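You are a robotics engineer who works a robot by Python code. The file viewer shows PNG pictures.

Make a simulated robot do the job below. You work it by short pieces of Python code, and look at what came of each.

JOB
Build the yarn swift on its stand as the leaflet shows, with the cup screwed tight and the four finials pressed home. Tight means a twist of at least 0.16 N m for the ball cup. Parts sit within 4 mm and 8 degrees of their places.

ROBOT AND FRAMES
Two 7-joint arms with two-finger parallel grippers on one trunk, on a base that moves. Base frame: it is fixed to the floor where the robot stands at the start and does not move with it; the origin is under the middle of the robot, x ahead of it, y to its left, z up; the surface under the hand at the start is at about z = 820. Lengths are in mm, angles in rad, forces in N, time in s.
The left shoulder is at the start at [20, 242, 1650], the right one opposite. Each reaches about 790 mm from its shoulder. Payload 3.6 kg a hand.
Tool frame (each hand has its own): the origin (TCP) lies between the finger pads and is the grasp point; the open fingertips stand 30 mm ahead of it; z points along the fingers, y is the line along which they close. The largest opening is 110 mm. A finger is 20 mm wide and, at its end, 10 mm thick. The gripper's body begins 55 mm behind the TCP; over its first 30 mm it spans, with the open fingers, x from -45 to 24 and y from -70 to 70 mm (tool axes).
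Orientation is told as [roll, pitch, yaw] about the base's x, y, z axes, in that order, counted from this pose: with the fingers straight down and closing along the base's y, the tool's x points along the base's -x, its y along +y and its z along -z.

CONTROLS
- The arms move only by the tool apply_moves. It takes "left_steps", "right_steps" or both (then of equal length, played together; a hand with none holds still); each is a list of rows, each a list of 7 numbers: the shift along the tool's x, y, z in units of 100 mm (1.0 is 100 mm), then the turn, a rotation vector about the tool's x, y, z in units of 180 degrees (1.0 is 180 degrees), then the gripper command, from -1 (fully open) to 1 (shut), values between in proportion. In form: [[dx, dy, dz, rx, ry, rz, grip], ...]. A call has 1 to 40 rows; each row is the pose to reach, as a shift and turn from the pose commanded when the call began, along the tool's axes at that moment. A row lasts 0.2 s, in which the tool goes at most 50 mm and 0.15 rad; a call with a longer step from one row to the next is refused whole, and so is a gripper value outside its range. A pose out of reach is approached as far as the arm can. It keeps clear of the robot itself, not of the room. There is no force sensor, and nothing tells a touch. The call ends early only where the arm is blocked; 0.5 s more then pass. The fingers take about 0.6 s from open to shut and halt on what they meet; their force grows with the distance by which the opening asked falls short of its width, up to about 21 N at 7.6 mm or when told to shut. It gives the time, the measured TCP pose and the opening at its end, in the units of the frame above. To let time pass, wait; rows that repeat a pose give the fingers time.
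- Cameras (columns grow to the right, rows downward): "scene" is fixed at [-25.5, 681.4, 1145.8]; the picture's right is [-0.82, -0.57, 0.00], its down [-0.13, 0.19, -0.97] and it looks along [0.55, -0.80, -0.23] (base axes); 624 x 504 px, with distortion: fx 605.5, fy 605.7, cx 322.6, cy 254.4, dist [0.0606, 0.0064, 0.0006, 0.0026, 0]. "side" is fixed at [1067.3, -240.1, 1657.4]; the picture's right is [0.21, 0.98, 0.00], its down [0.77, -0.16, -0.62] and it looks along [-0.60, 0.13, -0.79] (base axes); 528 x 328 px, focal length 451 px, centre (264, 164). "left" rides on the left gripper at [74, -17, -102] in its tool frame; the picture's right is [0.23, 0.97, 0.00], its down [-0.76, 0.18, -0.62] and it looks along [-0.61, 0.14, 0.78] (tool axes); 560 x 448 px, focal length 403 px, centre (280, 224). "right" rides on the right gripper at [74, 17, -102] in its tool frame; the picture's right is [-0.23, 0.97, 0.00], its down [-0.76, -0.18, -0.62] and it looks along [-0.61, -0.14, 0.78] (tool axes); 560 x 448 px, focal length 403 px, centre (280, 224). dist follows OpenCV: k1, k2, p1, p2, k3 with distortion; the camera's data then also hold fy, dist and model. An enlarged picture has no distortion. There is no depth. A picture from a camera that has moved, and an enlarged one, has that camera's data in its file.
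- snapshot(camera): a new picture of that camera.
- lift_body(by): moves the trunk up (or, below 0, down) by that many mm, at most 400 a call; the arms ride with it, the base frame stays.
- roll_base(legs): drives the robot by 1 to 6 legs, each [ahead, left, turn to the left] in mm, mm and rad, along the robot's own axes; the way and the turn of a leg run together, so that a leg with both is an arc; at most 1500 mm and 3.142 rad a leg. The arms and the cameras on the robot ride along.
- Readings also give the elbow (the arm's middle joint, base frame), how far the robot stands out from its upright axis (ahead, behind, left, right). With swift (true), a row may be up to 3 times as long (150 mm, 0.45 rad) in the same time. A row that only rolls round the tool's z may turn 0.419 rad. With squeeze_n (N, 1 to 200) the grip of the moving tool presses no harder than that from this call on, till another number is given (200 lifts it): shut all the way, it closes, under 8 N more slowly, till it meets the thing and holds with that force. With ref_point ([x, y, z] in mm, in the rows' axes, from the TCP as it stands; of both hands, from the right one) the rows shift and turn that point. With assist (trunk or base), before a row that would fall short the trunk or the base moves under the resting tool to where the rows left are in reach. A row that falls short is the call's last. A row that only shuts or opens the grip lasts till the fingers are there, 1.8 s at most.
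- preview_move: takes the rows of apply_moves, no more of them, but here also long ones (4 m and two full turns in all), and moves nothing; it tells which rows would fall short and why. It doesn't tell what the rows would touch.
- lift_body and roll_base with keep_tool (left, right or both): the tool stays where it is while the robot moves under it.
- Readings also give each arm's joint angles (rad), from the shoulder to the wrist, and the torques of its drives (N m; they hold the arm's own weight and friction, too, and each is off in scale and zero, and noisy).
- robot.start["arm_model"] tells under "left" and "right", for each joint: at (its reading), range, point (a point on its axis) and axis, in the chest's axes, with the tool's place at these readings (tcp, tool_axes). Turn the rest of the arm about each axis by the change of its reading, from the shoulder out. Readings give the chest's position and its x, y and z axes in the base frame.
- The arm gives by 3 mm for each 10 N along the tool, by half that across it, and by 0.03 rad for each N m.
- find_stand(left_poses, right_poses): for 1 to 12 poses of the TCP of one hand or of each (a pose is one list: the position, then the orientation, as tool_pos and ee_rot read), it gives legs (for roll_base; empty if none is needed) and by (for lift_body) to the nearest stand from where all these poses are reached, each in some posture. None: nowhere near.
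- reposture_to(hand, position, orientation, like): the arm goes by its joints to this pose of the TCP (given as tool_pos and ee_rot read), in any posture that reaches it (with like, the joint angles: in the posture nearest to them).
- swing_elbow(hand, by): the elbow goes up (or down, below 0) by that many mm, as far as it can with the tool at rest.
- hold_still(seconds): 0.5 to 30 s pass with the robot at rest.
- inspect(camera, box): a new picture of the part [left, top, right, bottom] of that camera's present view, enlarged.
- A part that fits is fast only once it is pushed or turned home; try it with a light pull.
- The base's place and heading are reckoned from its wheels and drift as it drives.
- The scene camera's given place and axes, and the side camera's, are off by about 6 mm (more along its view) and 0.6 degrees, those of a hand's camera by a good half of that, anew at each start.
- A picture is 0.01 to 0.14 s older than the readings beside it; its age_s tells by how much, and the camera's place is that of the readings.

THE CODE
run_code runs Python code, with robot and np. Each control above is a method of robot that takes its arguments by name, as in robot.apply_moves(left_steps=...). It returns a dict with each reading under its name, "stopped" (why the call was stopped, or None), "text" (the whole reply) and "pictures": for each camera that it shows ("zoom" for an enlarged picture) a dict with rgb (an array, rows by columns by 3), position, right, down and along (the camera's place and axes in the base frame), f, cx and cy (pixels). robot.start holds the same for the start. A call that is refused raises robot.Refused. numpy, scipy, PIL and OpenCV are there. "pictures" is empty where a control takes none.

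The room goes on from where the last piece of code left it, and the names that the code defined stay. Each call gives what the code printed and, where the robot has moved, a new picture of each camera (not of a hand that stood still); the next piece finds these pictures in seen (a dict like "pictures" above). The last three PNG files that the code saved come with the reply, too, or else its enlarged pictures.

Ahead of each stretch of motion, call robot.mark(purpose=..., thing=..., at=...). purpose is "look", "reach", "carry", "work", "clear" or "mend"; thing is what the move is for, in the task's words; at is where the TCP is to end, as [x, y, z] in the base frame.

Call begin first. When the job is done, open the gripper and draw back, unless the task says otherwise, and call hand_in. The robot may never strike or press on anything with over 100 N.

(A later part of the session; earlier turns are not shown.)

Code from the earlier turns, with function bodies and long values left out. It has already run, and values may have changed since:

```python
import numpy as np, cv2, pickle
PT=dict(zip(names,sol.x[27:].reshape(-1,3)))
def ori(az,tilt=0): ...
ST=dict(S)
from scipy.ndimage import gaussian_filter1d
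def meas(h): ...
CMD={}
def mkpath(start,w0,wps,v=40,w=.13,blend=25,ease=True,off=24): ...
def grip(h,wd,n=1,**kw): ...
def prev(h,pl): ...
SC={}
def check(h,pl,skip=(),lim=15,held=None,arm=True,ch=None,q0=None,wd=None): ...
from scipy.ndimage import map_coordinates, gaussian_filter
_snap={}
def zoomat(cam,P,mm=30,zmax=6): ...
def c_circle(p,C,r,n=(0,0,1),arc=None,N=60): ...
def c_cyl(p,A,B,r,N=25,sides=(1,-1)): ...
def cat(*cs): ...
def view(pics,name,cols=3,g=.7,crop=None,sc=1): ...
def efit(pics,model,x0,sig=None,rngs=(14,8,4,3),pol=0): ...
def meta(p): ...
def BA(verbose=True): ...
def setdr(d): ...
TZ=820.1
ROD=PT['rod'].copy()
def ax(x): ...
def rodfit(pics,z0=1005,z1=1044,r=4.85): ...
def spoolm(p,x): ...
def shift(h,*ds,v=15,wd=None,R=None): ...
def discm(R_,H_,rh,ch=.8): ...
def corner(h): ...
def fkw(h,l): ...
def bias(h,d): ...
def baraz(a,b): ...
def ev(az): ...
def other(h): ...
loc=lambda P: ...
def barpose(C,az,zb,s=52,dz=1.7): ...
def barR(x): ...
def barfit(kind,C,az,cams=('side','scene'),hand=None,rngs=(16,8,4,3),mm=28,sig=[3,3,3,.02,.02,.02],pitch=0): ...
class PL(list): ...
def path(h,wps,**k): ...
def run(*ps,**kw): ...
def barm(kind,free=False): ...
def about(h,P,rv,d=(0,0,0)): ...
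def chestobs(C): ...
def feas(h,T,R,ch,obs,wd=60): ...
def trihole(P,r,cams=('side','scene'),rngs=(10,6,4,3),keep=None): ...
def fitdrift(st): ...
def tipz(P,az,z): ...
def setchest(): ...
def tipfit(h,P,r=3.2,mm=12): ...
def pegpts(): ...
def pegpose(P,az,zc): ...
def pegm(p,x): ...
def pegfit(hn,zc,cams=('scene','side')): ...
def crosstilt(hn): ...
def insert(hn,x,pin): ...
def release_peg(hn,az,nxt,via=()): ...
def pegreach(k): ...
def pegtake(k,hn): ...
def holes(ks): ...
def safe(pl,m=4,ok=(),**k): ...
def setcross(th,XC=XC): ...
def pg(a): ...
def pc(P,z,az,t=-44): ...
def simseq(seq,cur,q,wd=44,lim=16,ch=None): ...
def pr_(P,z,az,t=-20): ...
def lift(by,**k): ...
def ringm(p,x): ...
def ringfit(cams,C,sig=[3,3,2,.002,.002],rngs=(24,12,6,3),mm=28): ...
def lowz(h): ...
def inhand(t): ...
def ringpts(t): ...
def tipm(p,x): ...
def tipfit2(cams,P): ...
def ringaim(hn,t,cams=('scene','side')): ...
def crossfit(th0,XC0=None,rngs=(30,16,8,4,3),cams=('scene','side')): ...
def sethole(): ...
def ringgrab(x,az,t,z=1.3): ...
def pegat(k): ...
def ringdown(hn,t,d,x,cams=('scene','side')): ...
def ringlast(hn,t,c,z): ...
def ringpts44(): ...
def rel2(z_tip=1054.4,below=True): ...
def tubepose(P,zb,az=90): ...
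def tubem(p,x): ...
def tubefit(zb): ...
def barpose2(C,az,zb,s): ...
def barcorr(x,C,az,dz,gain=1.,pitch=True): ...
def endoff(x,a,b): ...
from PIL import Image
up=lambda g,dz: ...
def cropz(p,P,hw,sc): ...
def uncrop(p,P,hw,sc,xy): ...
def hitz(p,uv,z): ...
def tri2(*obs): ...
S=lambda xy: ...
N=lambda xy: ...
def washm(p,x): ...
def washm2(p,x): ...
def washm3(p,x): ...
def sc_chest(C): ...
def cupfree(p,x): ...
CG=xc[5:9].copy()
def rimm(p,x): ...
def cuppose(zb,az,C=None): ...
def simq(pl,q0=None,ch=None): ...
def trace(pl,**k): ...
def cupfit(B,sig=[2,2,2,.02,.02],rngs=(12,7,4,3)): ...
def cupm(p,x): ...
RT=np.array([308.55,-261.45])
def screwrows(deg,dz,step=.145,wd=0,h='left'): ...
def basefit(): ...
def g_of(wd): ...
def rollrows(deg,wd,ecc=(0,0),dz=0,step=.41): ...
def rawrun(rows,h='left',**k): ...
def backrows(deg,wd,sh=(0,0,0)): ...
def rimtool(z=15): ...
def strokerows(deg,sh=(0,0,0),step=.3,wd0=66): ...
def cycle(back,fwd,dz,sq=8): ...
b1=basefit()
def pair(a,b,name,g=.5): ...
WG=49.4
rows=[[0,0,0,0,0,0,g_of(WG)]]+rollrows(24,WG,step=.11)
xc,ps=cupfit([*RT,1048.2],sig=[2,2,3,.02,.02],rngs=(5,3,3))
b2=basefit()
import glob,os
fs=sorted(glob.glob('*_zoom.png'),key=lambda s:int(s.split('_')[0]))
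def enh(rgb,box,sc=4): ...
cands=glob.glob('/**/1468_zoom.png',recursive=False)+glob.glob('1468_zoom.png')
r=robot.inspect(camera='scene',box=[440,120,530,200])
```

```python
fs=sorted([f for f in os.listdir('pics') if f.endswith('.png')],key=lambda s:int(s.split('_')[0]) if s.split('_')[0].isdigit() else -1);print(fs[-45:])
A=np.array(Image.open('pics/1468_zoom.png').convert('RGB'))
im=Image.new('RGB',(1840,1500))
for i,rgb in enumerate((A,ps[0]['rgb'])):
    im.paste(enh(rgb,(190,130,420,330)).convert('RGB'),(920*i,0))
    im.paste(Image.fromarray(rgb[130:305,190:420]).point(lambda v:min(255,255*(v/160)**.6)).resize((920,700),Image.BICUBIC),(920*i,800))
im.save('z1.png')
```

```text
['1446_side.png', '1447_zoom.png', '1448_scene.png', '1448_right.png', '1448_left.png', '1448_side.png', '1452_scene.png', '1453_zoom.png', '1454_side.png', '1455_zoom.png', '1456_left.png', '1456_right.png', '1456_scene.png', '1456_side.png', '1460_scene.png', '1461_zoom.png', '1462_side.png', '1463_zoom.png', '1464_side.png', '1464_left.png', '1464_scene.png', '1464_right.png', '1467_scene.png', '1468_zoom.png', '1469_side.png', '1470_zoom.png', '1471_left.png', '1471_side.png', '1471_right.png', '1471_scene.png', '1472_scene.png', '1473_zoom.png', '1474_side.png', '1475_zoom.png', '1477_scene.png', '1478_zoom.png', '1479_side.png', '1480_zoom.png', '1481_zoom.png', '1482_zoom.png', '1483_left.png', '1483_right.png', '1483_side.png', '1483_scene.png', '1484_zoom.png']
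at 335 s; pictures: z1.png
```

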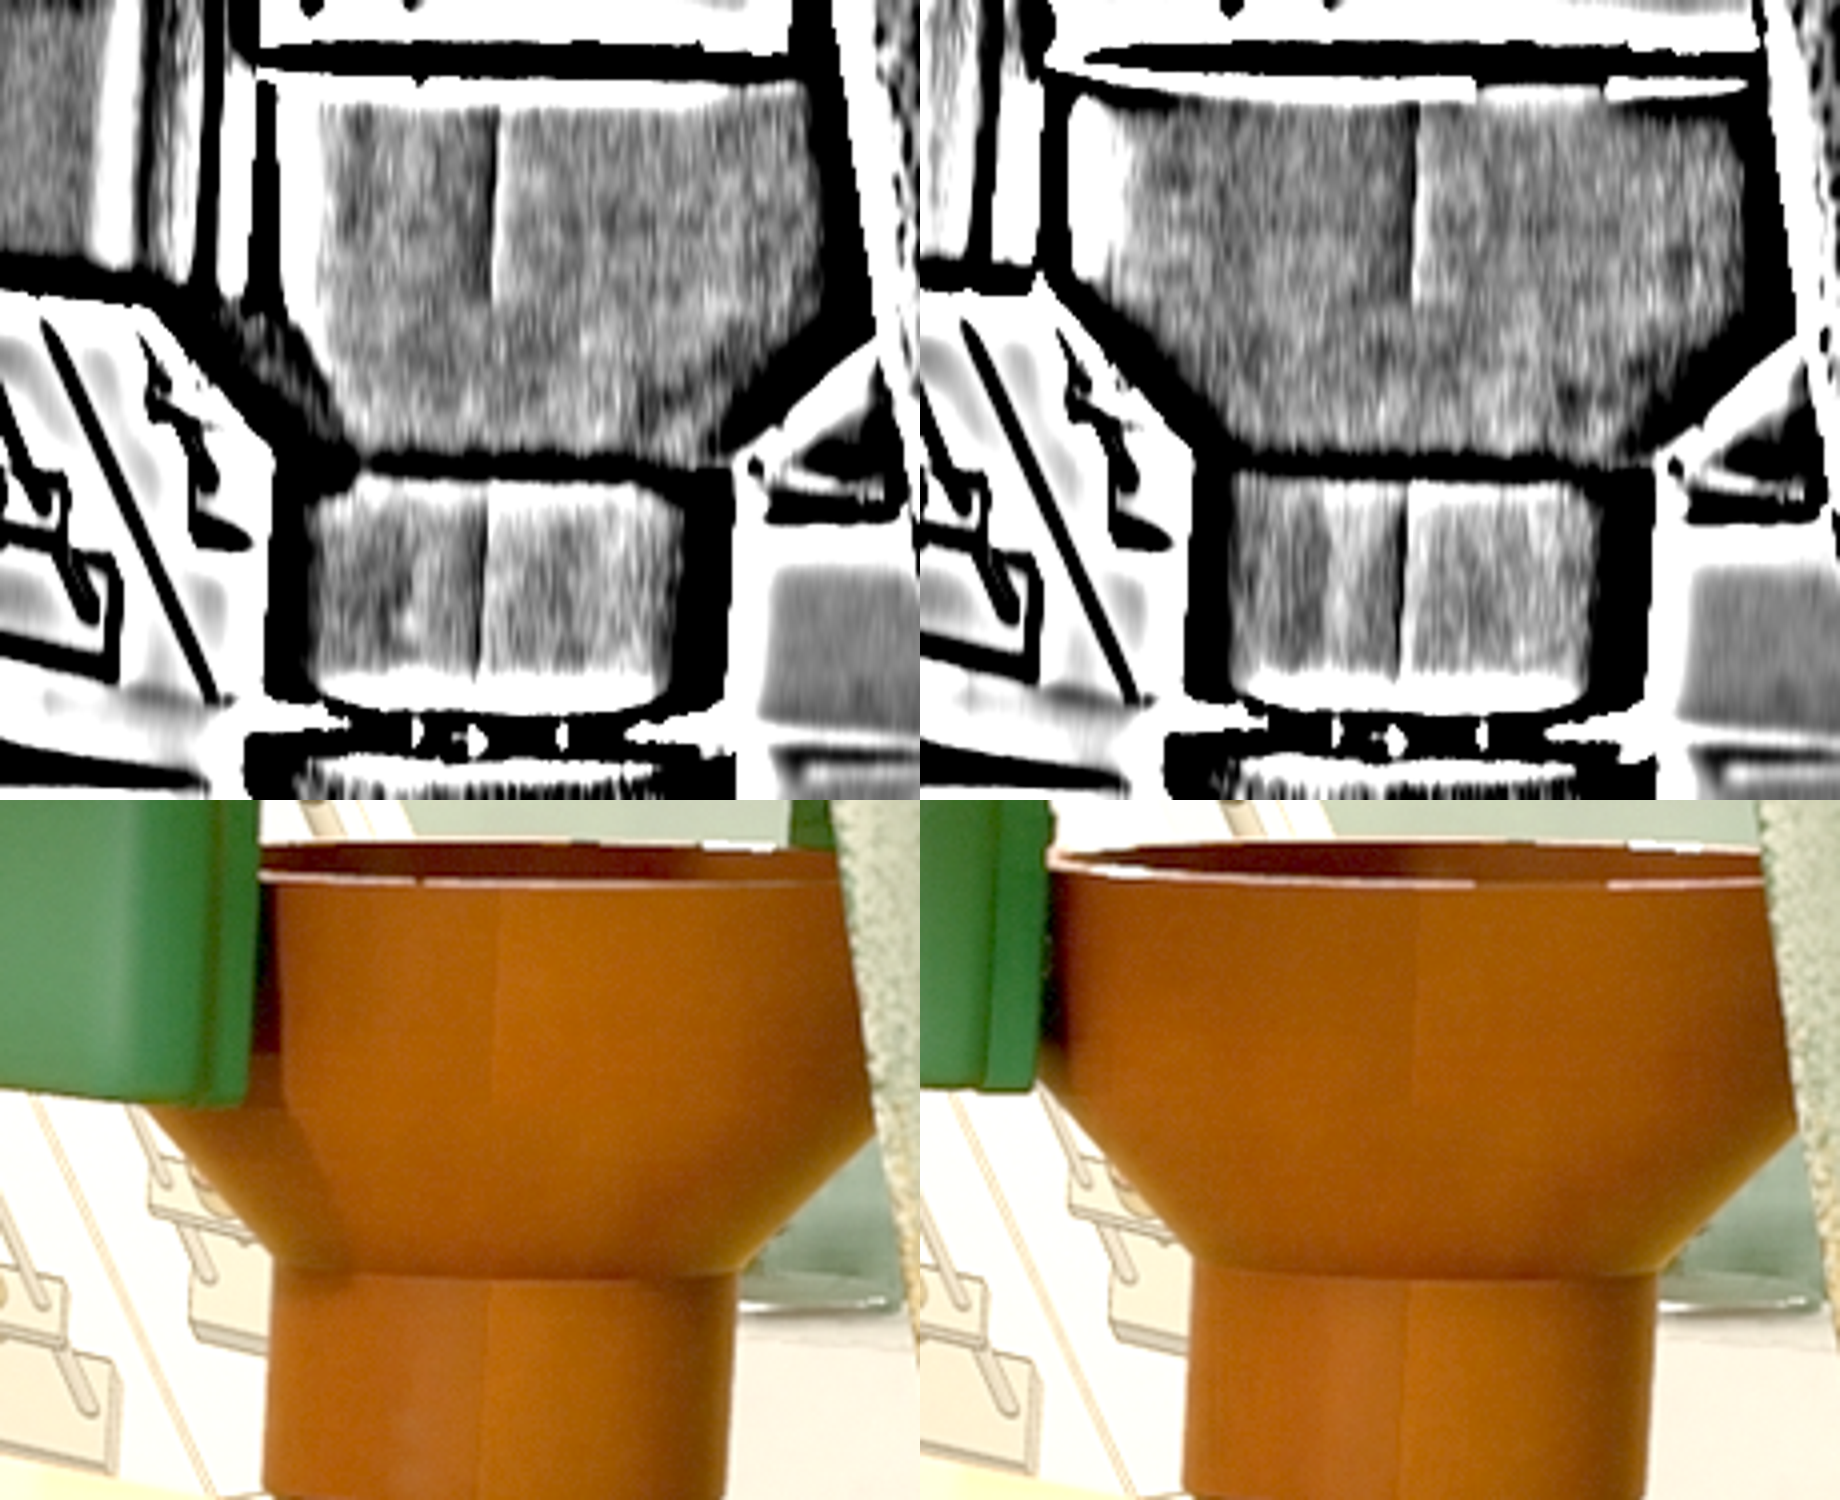

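```python
L=lambda f:np.array(Image.open('pics/'+f).convert('RGB'))
def enh2(rgb,box,sc=4,k=1500,s=4):
    a=rgb[box[1]:box[3],box[0]:box[2]].astype(float)[...,1:].sum(2);a=np.log(a+12);h=gaussian_filter(a,.8)-gaussian_filter(a,s)
    return Image.fromarray(np.clip(128+h*k,0,255).astype(np.uint8)).resize(((box[2]-box[0])*sc,(box[3]-box[1])*sc),Image.BICUBIC).convert('RGB')
im=Image.new('RGB',(1700,1500))
for i,rgb in enumerate((L('1470_zoom.png'),ps[1]['rgb'])): im.paste(enh2(rgb,(160,35,360,215)),(850*i,0))
for i,f in enumerate(('1471_left.png','1483_left.png')): im.paste(enh2(L(f),(195,95,365,250),5),(850*i,725))
im.save('z1.png')
_snap.clear();T,R=meas('left');pz=zoomat('left',T+R@[0,0,15],31);Image.fromarray(pz['rgb']).resize((1120,896),Image.BICUBIC).point(lambda v:255*(v/255)**.7).save('z2.png')
```

```text
at 335 s; pictures: z1.png, z2.png
```

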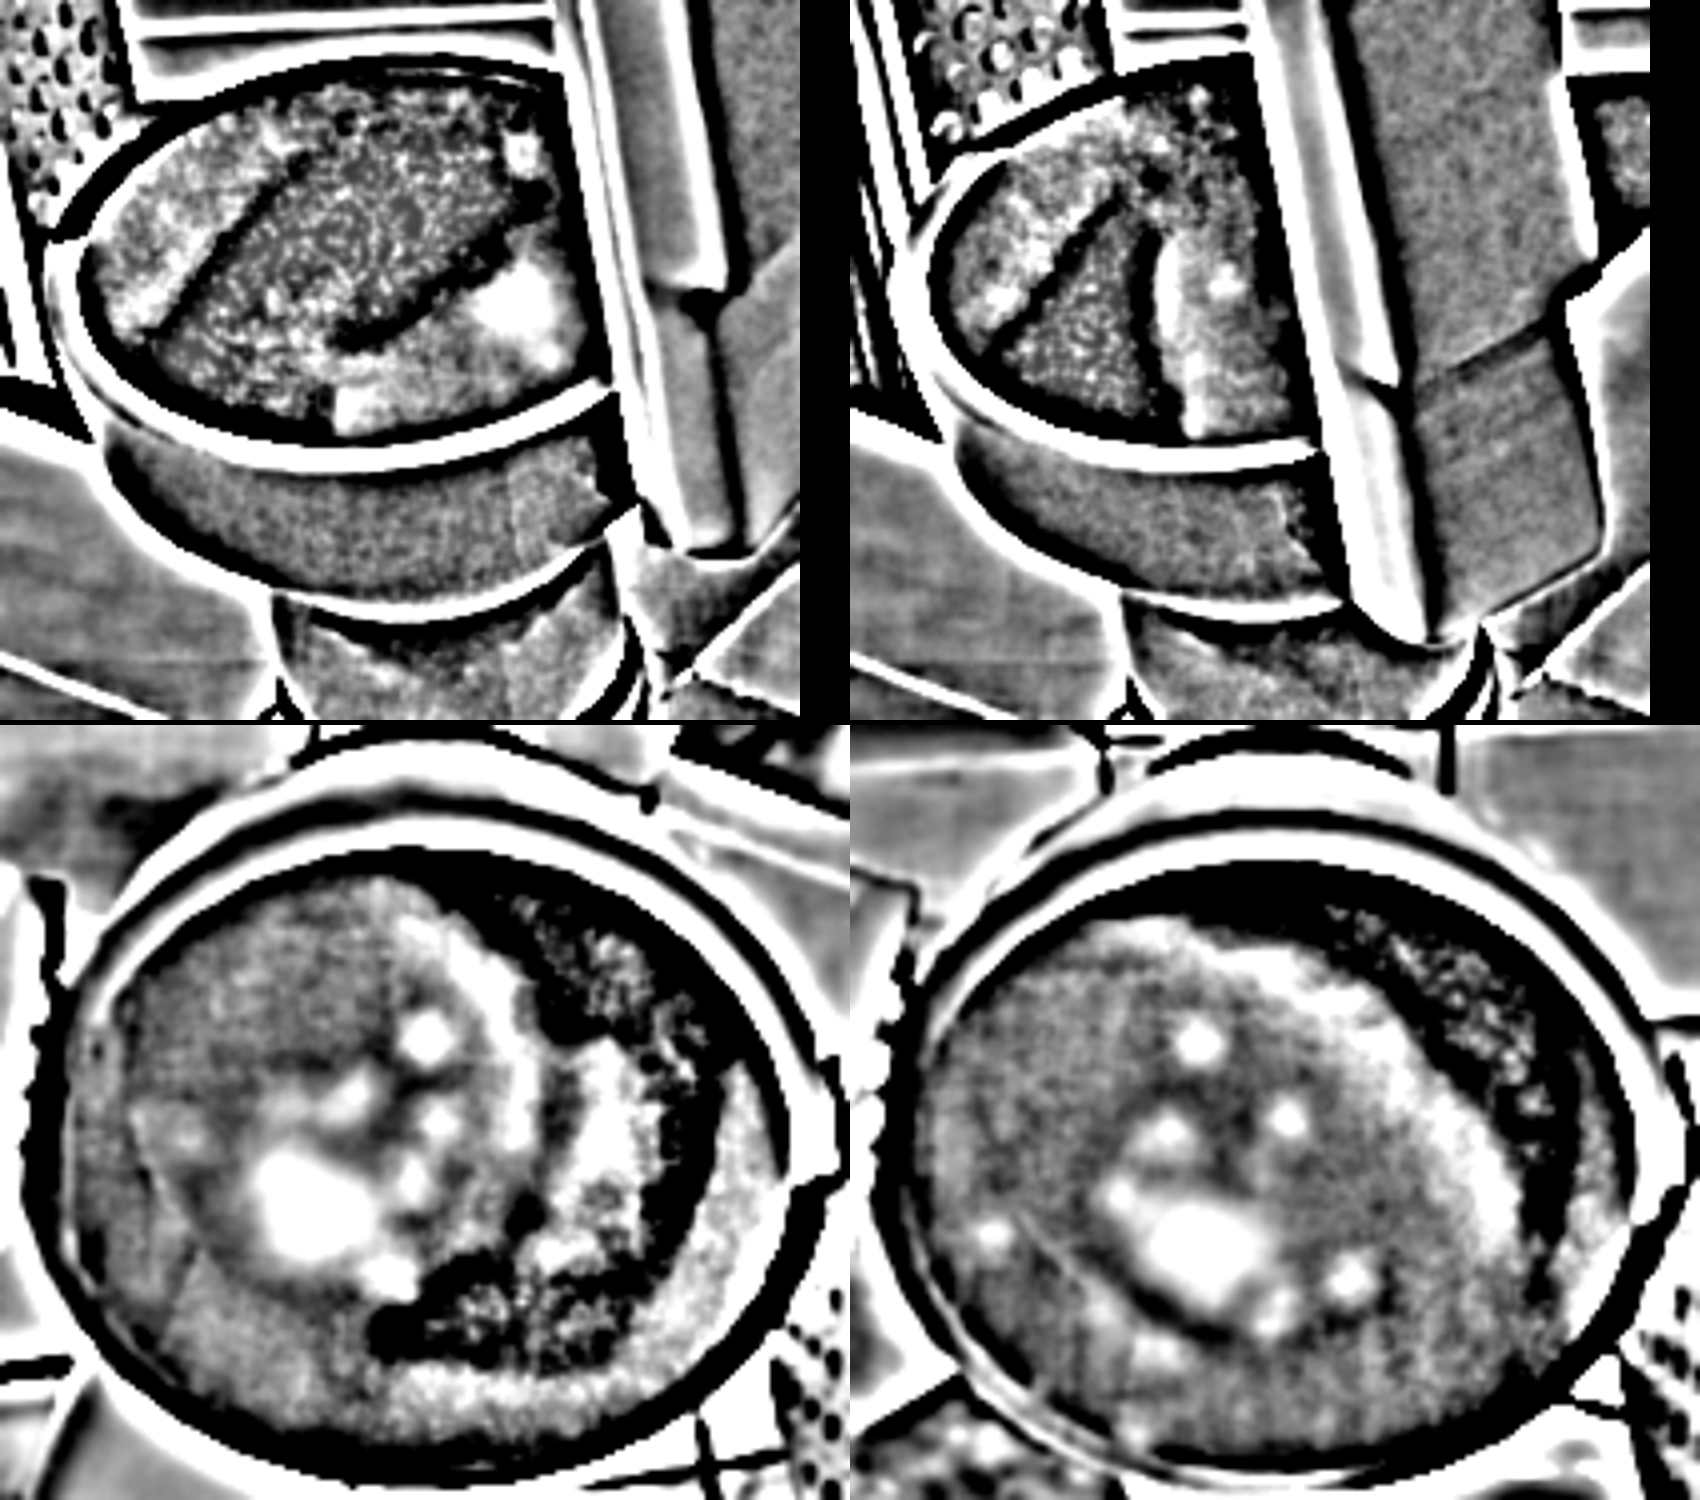

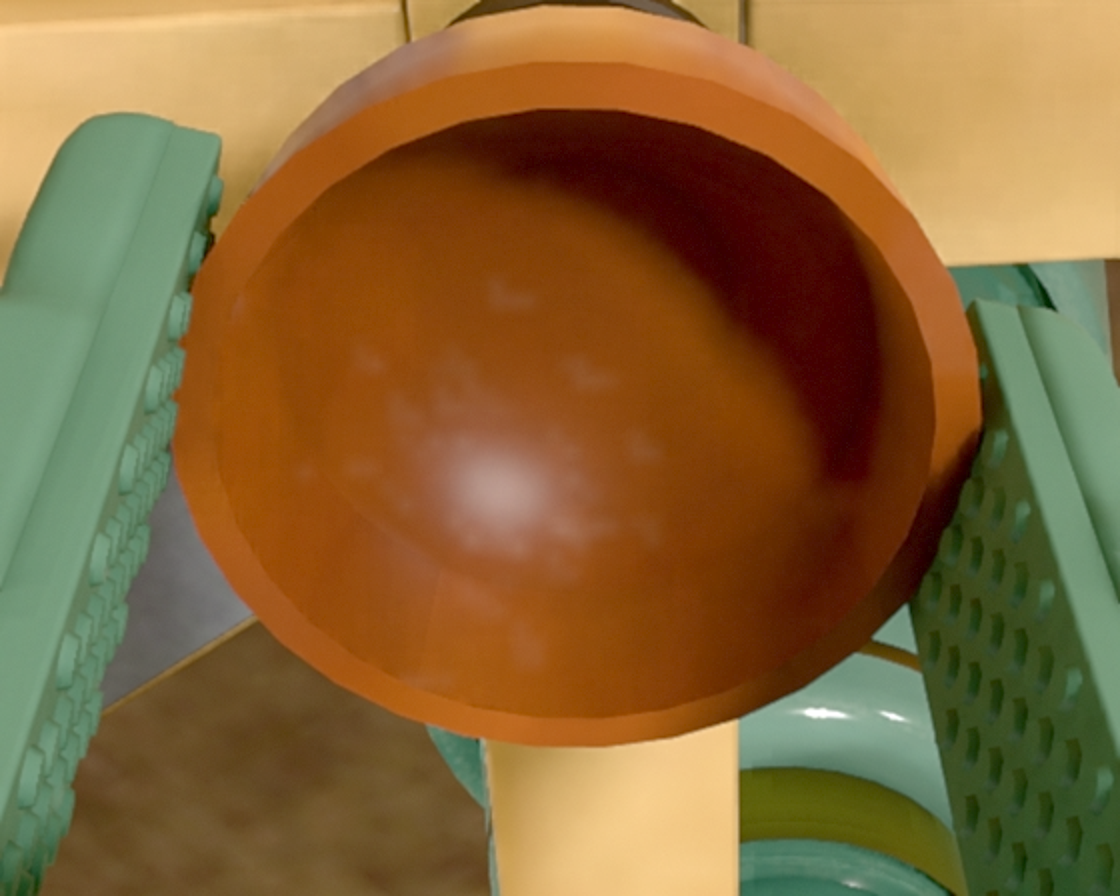

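```python
def rimphase(p,C,r,arc,Ns=(24,28,32,36,40,48),rng=.9,verbose=True):
    a=np.radians(np.arange(arc[0],arc[1],.5));dr=np.arange(-rng,rng,.02)
    img=gaussian_filter(p['rgb'].astype(float),(.7,.7,0));res=[];wt=[]
    for t in a:
        P=np.array(C)+np.outer(r+dr,[np.cos(t),np.sin(t),0]);v=P-p['position'];z=v@p['along']
        u=p['cx']+p['f']*(v@p['right'])/z;w=p['cy']+p['f']*(v@p['down'])/z
        pr=np.stack([map_coordinates(img[...,k],[w,u],order=1) for k in range(3)],1)
        g=(np.gradient(gaussian_filter1d(pr,4,axis=0),axis=0)**2).sum(1);i=np.argmax(g[5:-5])+5
        m=g>.5*g[i];m&=abs(dr-dr[i])<.5
        res.append((dr*g*m).sum()/(g*m).sum());wt.append(np.sqrt(g[i]))
    res=np.array(res);wt=np.array(wt);from scipy.ndimage import median_filter
    hp=np.clip(res-median_filter(res,31,mode='nearest'),-.15,.15);w=np.minimum(wt,np.median(wt))
    out={}
    for N in Ns:
        c=2*(hp*w*np.exp(-1j*N*a)).sum()/w.sum();out[N]=(round(abs(c),3),round(float((-np.degrees(np.angle(c))/N)%(360/N)),2))
    if verbose: print(out)
    return out
Cr=[308.38,-261.17,1048.35+CG[0]]
xr,q=efit([pz],rimm,[*Cr,0,0],[3,3,3,.005,.005],(14,8,4,3));print(xr,q)
print('hand now');rimphase(pz,xr[:3],CG[2],(0,360));rimphase(pz,xr[:3],CG[1],(0,360))
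old=dict(ps[1]);old['rgb']=L('1470_zoom.png')
for nm,p in(('side before',old),('side after',ps[1])):
    print(nm);rimphase(p,Cr,CG[2],(-150,10));rimphase(p,Cr,CG[1],(-150,10))
```

```text
[ 308.53 -260.12 1090.52    0.     -0.  ] [0.37]
hand now
{24: (np.float64(0.011), 14.76), 28: (np.float64(0.015), 9.83), 32: (np.float64(0.017), 1.63), 36: (np.float64(0.018), 3.13), 40: (np.float64(0.013), 7.13), 48: (np.float64(0.008), 1.83)}
{24: (np.float64(0.025), 13.2), 28: (np.float64(0.018), 7.84), 32: (np.float64(0.032), 6.89), 36: (np.float64(0.008), 7.95), 40: (np.float64(0.01), 5.42), 48: (np.float64(0.018), 6.67)}
side before
{24: (np.float64(0.011), 9.56), 28: (np.float64(0.016), 9.12), 32: (np.float64(0.066), 5.09), 36: (np.float64(0.011), 2.13), 40: (np.float64(0.007), 5.22), 48: (np.float64(0.015), 2.86)}
{24: (np.float64(0.023), 7.73), 28: (np.float64(0.024), 8.2), 32: (np.float64(0.05), 5.19), 36: (np.float64(0.018), 1.34), 40: (np.float64(0.021), 2.34), 48: (np.float64(0.018), 6.37)}
side after
{24: (np.float64(0.003), 6.66), 28: (np.float64(0.019), 8.13), 32: (np.float64(0.062), 4.83), 36: (np.float64(0.001), 3.98), 40: (np.float64(0.01), 2.27), 48: (np.float64(0.009), 3.36)}
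{24: (np.float64(0.016), 5.63), 28: (np.float64(0.039), 7.9), 32: (np.float64(0.044), 5.95), 36: (np.float64(0.019), 3.69), 40: (np.float64(0.03), 2.35), 48: (np.float64(0.011), 6.1)}
at 335 s; pictures: none, as the robot has not moved
```

```python
def sidephase():
    out=[]
    for i in range(2):
        _snap.clear();p=zoomat('side',np.array(Cr),30);out.append([rimphase(p,Cr,r,(-150,5),Ns=(32,),verbose=False)[32] for r in(CG[2],CG[1])])
    print(np.array(out,float).reshape(-1,4))
sidephase()
rawrun(rollrows(17,WG,step=.1))
print('twist at rest',ST['left_joint torques'][6]+.169)
sidephase()
xc,ps=cupfit([*RT,1048.3],sig=[2,2,3,.02,.02],rngs=(5,3,3))
a=cropz(ps[0],[*RT,1050],90,5).point(lambda v:255*(v/255)**.5);a.save('z1.png')
```

```text
[[0.06 5.21 0.04 6.31]
 [0.06 5.21 0.04 5.87]]
left t=336.3 T [ 307.43 -262.42 1106.  ] err [-0.38 -0.13 -2.  ] rot [ 0.19 -0.25  0.5 ] w 54.7 
  q [ 1.52  0.47 -1.41  2.04  2.25 -2.12 -1.34] el [ 492.  -43. 1258.] chest [  20.  -60. 1290.] tq [12.76 -0.42  8.15  0.56  0.03 -0.34 -0.53]
twist at rest -0.361
[[0.05 5.36 0.04 5.87]
 [0.05 5.37 0.04 5.91]]
cup [ 308.37 -261.08 1048.47] [0.34 0.01] [0.71, 0.67]
at 336 s; pictures: scene, left, side, z1.png
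```

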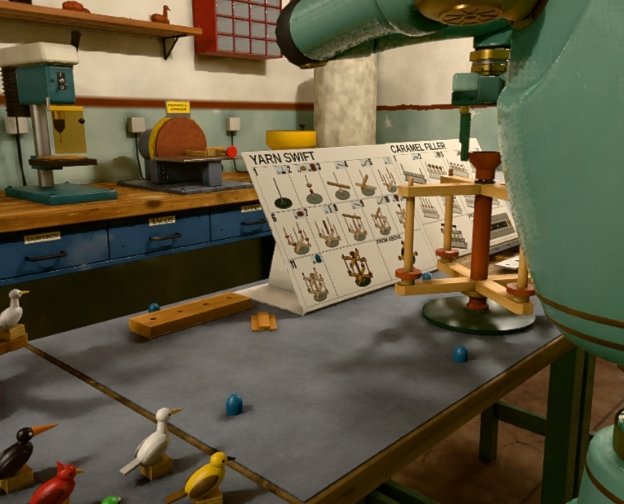

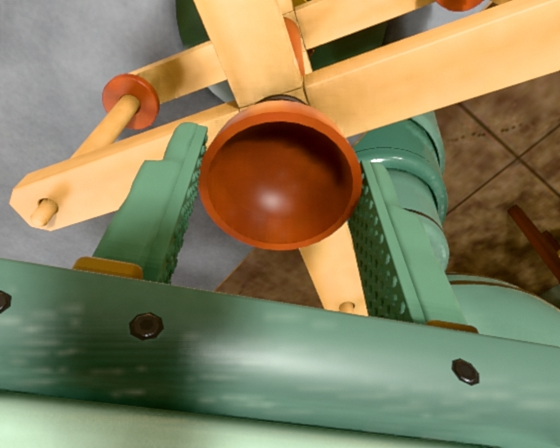

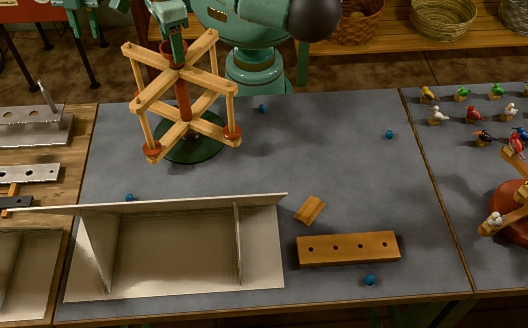

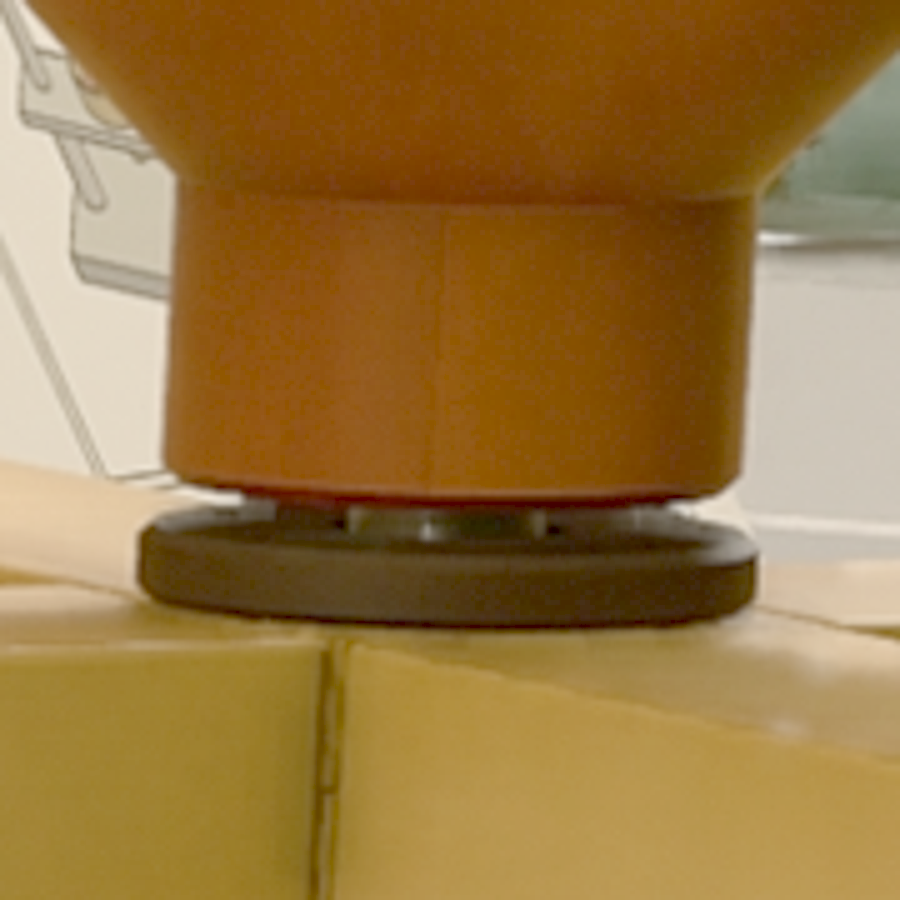

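```python
SC['cup']=('cyl',ROD,28,1062,1090.4);SC['cupneck']=('cyl',ROD,15,1046,1062)
_snap.clear()
F3=np.array([415.3,212,830.])
ps=[zoomat('scene',F3,12),zoomat('side',F3,12),zoomat('scene',[758.9,35,830],12),zoomat('side',[758.9,35,830],12)]
im=Image.new('RGB',(1680,1400))
im.paste(cropz(ps[0],F3,105,4).point(lambda v:255*(v/255)**.6),(0,0));im.paste(cropz(ps[1],F3,70,6).point(lambda v:255*(v/255)**.6),(840,0))
im.paste(cropz(ps[2],[758.9,35,830],70,4).point(lambda v:255*(v/255)**.6),(0,840));im.paste(cropz(ps[3],[758.9,35,830],70,4).point(lambda v:255*(v/255)**.6),(840,840))
im.save('z1.png');print([np.linalg.norm(p['position']-F3)/p['f'] for p in ps[:2]])
r=robot.inspect(camera='scene',box=[292,246,400,304])['pictures']['zoom'];Image.fromarray(r['rgb']).resize((r['rgb'].shape[1]*2,r['rgb'].shape[0]*2),Image.BICUBIC).save('z2.png')
```

```text
[np.float64(0.19616109591868924), np.float64(0.4230957920248024)]
at 336 s; pictures: z1.png, z2.png
```

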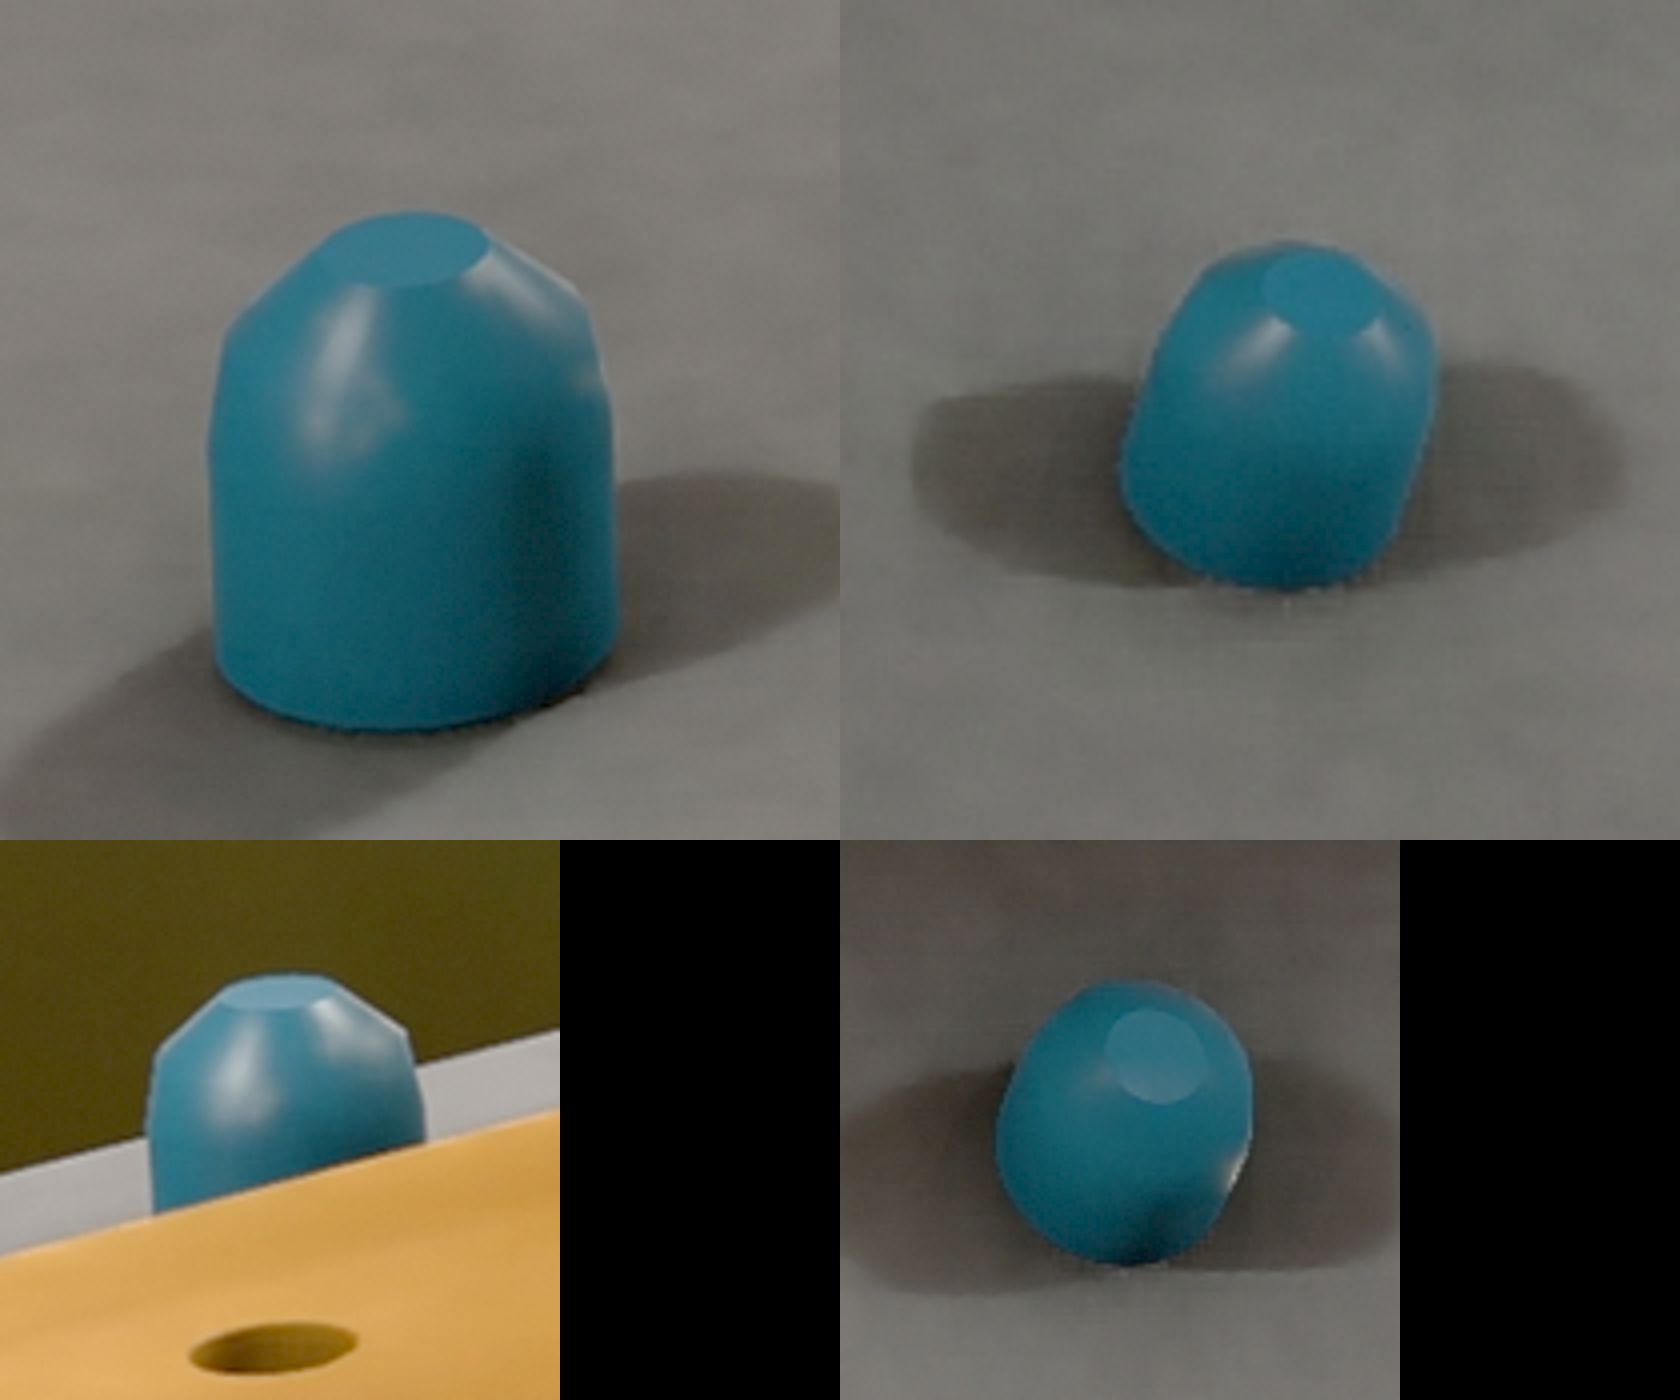

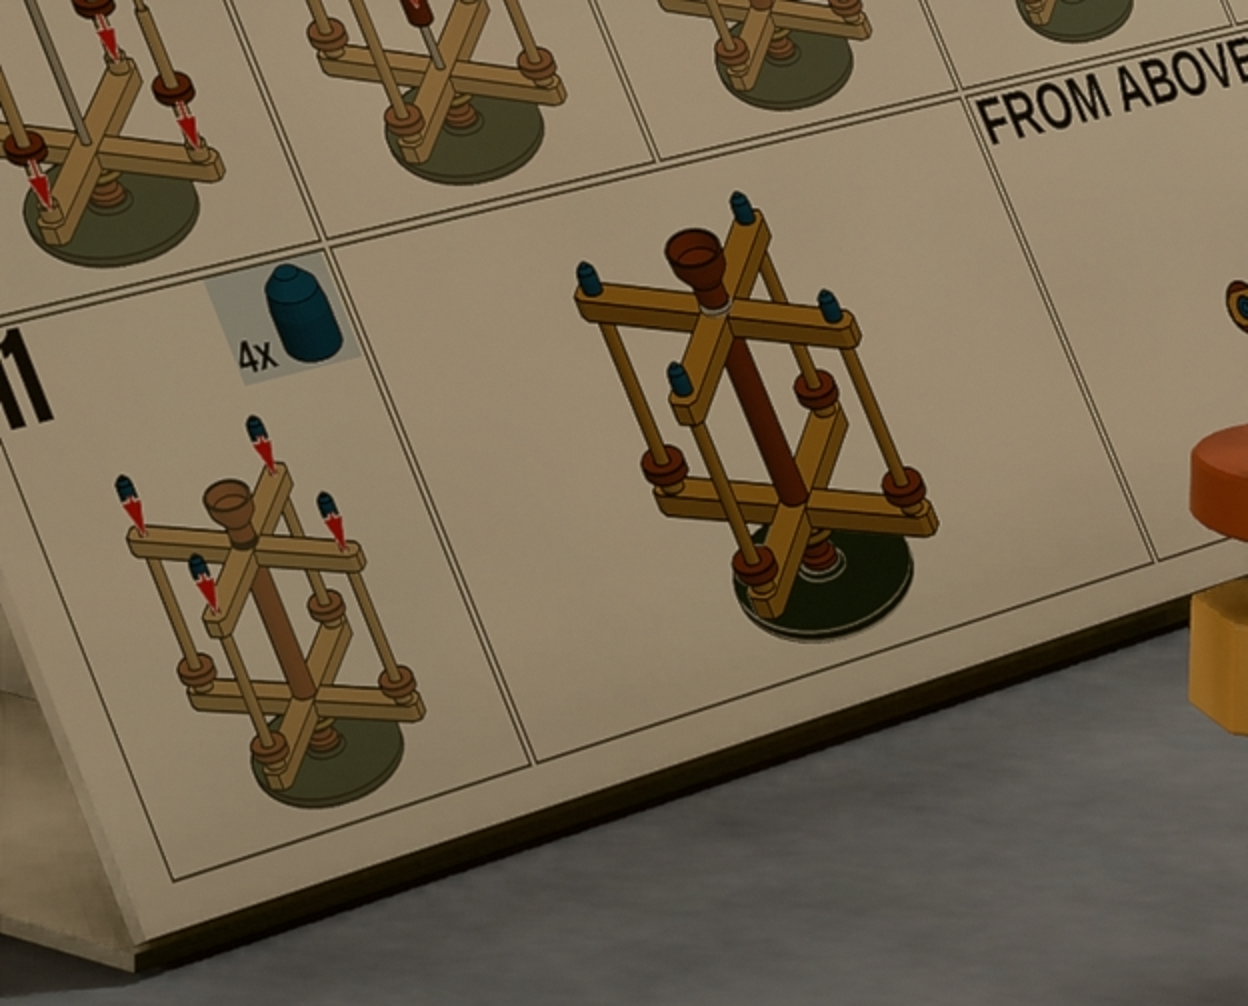

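```python
def finfree(p,x):
    B=x[:3];n=np.array([0,0,1.]);R_,H_,rt=x[3:6]
    return cat(c_circle(p,B+n*.3,R_-.15,n,(-75,75),30),c_cyl(p,B+n*1,B+n*10,R_,14),c_circle(p,B+n*H_,rt,n,None,24))
FIN={}
for k in('fin3','fin1'):
    P=np.r_[PT[k][:2],TZ];ps=[zoomat('scene',P+[0,0,10],12),zoomat('side',P+[0,0,10],12)]
    x,q=efit(ps,finfree,[*P,9.5,21,4],[2,2,.5,.5,1.5,.5],(10,6,4,3));print(k,x,q);FIN[k]=x[:3].copy()
view(ps,'z1.png',2)
FG=x[3:6].copy()
def fintop(p,x):
    B=x[:3];n=np.array([0,0,1.]);low=(p['position'][2]-x[2])/np.linalg.norm(p['position']-x[:3])<.45
    if low: return cat(c_circle(p,B+n*FG[1],FG[2],n,None,24),c_cyl(p,B+n*8.5,B+n*10.5,FG[0],6))
    return cat(c_circle(p,B+n*.3,FG[0]-.15,n,(-75,75),30),c_cyl(p,B+n*1,B+n*10,FG[0],14),c_circle(p,B+n*FG[1],FG[2],n,None,24))
for k in('fin4','fin2'):
    P=np.r_[PT[k][:2],TZ];ps=[zoomat('scene',P+[0,0,10],12),zoomat('side',P+[0,0,10],12)]
    x,q=efit(ps,fintop,[*P],[2,2,.3],(10,6,4,3));print(k,x,q);FIN[k]=x[:3].copy()
    view(ps,'z2.png' if k=='fin4' else 'z3.png',2)
```

```text
fin3 [413.46 214.78 820.12   9.31  20.3    3.94] [0.83, 0.98]
fin1 [260.49 -71.15 820.13   9.3   20.2    4.01] [0.96, 0.99]
fin4 [758.08  36.01 819.88] [0.64, 0.91]
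fin2 [ 467.97 -413.07  819.81] [0.94, 0.78]
at 336 s; pictures: z1.png, z2.png, z3.png
```

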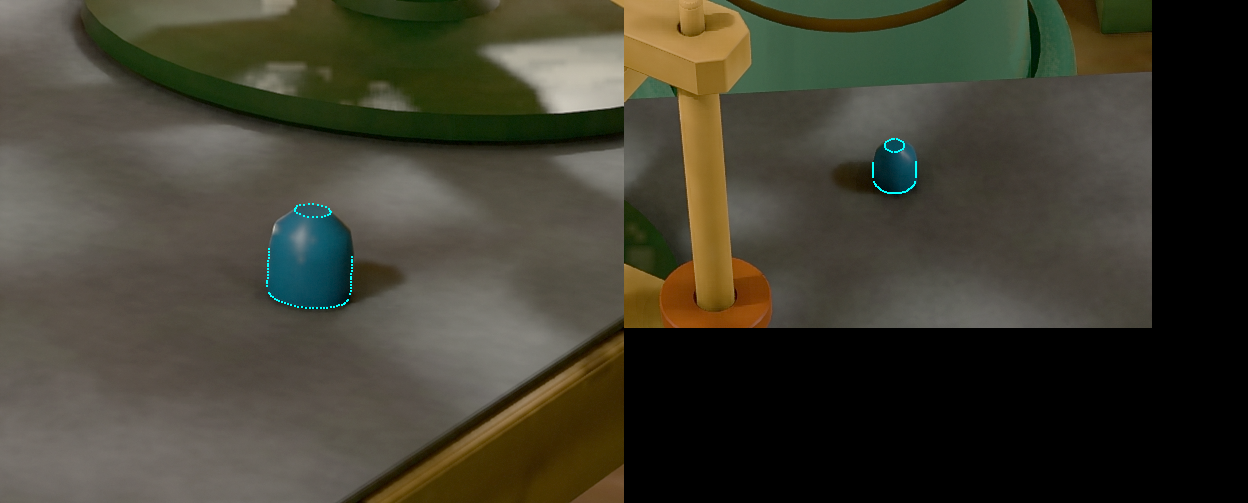

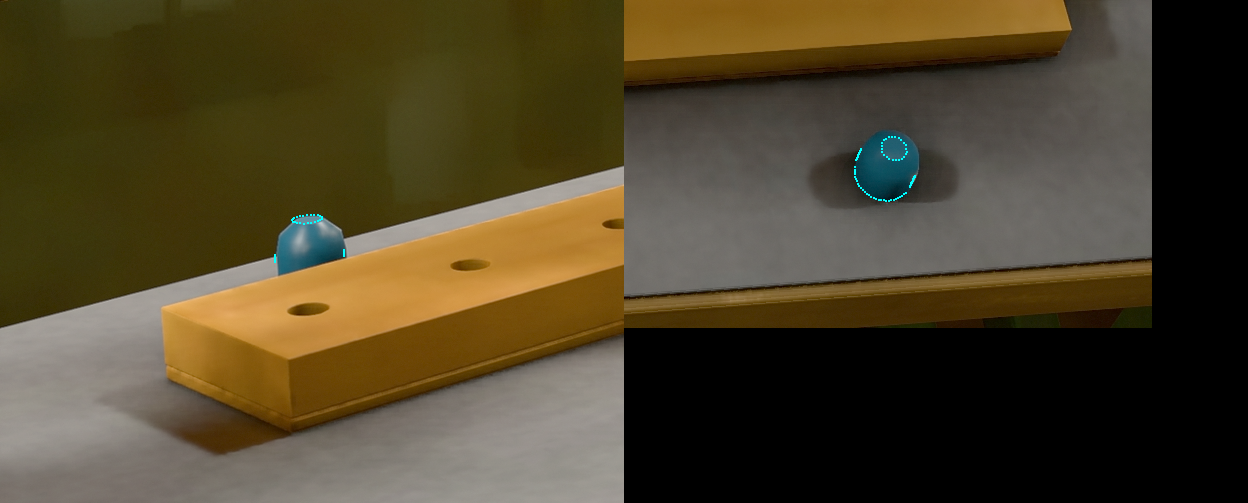

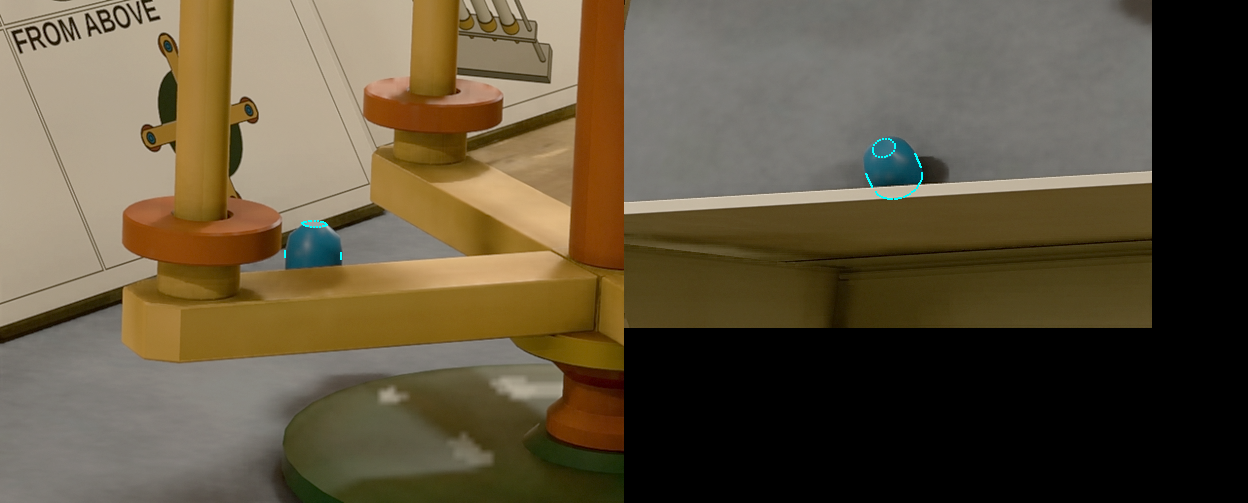

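```python
for k in FIN: SC[k]=('cyl',FIN[k],9.5,819.5,840.3)
T0,R0=CMD['left'];print(T0,np.degrees(np.arctan2(R0[1,0],R0[0,0])))
def finpose(B,az,t=0,zt=4.):
    "finial bottom centre B; fingertip centre zt above its bottom"
    R=ori(az,t);return np.array(B,float)+[0,0,zt+4]-R[:,2]*26,R
G4=finpose([*FIN['fin4'][:2],TZ],-8,10,4.3)
wp=[(T0+[0,0,38],R0,60),(np.array([440,-120,1135.]),ori(-45),50),(np.array([560,10,1020.]),ori(-20,4),40),(np.array([720,40,950.]),ori(-8,10),36),(*up(G4,55),36),(*up(G4,22),36)]
pl=path('left',wp,blend=30);q=check('left',pl,skip=('table','cup'),lim=30);trace(list(pl));print(prev('left',pl))
pl2=path('left',wp+[(*G4,36)],blend=30);q=check('left',pl2,skip=('cup','fin4'),lim=30);print(prev('left',pl2))
```

```text
[ 307.81 -262.29 1108.  ] -74.99999999999996
left 19 rows; fing-fin4 10@18; fing-cupneck 26@0; fing-rack 27@18
  qmin [ 1.04  0.48 -1.45  0.95  1.74 -2.13 -2.29] qmax [ 1.62  1.56 -1.34  2.25  2.38 -1.08 -1.24]
2 [ 329. -239. 1144.] [ 1.62  0.58 -1.4   2.09  2.37 -2.13 -1.29]
4 [ 381. -183. 1140.] [ 1.61  0.84 -1.39  2.2   2.37 -2.12 -1.24]
6 [ 434. -127. 1134.] [ 1.58  1.1  -1.37  2.25  2.36 -2.1  -1.26]
8 [ 479.  -78. 1098.] [ 1.43  1.32 -1.34  2.25  2.17 -1.97 -1.39]
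10 [ 523.  -30. 1056.] [ 1.29  1.48 -1.36  2.19  1.96 -1.75 -1.55]
12 [ 572.   11. 1015.] [ 1.21  1.56 -1.42  2.04  1.81 -1.52 -1.69]
14 [641.  25. 985.] [ 1.18  1.49 -1.44  1.76  1.76 -1.39 -1.84]
16 [710.  38. 954.] [ 1.15  1.36 -1.45  1.42  1.75 -1.26 -2.  ]
18 [753.  37. 893.] [ 1.07  1.15 -1.45  1.01  1.79 -1.12 -2.25]
every row is in reach
left 19 rows; fing-table 3@18; fing-rack 22@18; fing-cupneck 26@0
  qmin [ 1.01  0.48 -1.45  0.86  1.74 -2.13 -2.35] qmax [ 1.62  1.55 -1.34  2.25  2.38 -1.03 -1.24]
every row is in reach
at 336 s; pictures: scene, side
```

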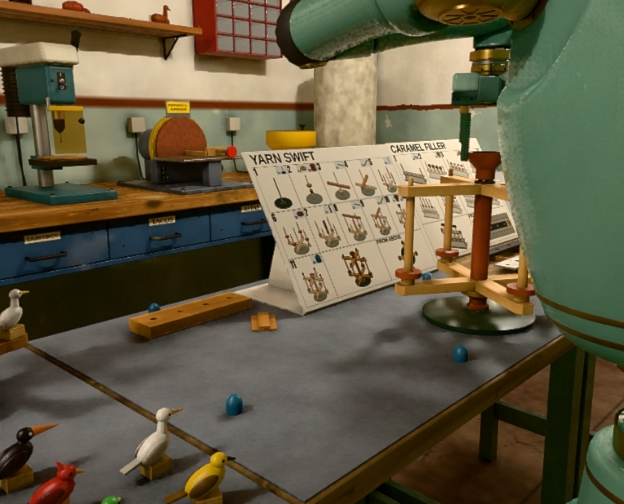

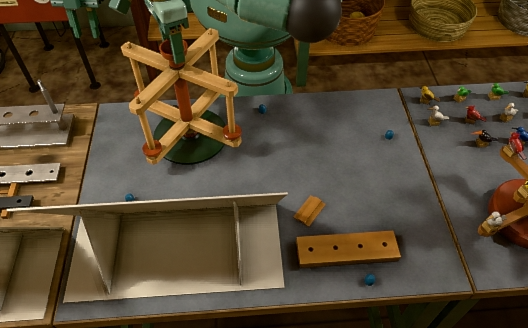

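```python
wp=[(T0+[0,0,46],R0,68),(np.array([440,-120,1138.]),ori(-45),52),(np.array([560,10,1020.]),ori(-20,4),40),(np.array([720,40,950.]),ori(-8,10),36),(*up(G4,55),36),(*up(G4,20),36)]
pl=mkpath(CMD['left'],68,wp,blend=20);check('left',pl,skip=('table',),lim=30,wd=68);print([np.round(p[0]) for p in pl[:4]],[p[2] for p in pl[:4]])
robot.mark(purpose='clear',thing='ball cup',at=list(map(float,T0+[0,0,46])))
grip('left',68,squeeze_n=200)
robot.mark(purpose='reach',thing='first finial',at=list(map(float,G4[0])))
run(path('left',wp,blend=20))
def finhand(B,h='left'):
    p=zoomat(h,np.array(B)+[0,0,10],16);x,q=efit([p],lambda p,x:fintop(p,np.r_[x[:2],B[2]]),[*B[:2]],[3,3],(30,16,8,4));print('finial by hand camera',x,q);return np.r_[x,B[2]],p
_snap.clear();xf,p=finhand(np.r_[FIN['fin4'][:2],TZ])
T,R=meas('left');print('aim error',finpose(xf,-8,10,4.3)[0]+[0,0,20]-T)
view([p,zoomat('scene',FIN['fin4']+[0,0,25],20),zoomat('scene',[*RT,1070],30)],'z1.png',3)
```

```text
left 19 rows; fing-cup 5@0; fing-fin4 25@18; fing-rack 27@18; fing-cupneck 30@0
  qmin [ 1.04  0.47 -1.46  0.94  1.75 -2.14 -2.3 ] qmax [ 1.65  1.56 -1.35  2.25  2.4  -1.07 -1.24]
[array([ 308., -262., 1130.]), array([ 323., -246., 1152.]), array([ 349., -218., 1149.]), array([ 376., -189., 1146.])] [67.99800602103971, 66.20489722612699, 62.97410955909911, 59.74365898024408]
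left t=336.9 T [ 307.72 -262.11 1106.3 ] err [-0.09  0.18 -1.7 ] rot [ 0.14 -0.32 -0.01] w 68.5 
  q [ 1.52  0.48 -1.41  2.04  2.25 -2.13 -1.35] el [ 492.  -41. 1257.] chest [  20.  -60. 1290.] tq [12.81 -0.3   7.69  0.36  0.   -0.08 -0.23]
left t=341.6 T [754.51  37.26 871.1 ] err [ 0.89  0.62 -2.91] rot [-0.07 -0.08 -0.04] w 36.8 
  q [ 1.04  1.1  -1.47  0.93  1.8  -1.06 -2.31] el [ 500.  169. 1198.] chest [  19.  -60. 1291.] tq [10.59  7.85  5.81 -0.23 -0.07  0.11 -0.16]
finial by hand camera [758.95  35.46] [0.63]
aim error [-0.03 -1.18  2.91]
at 342 s; pictures: scene, left, side, z1.png
```

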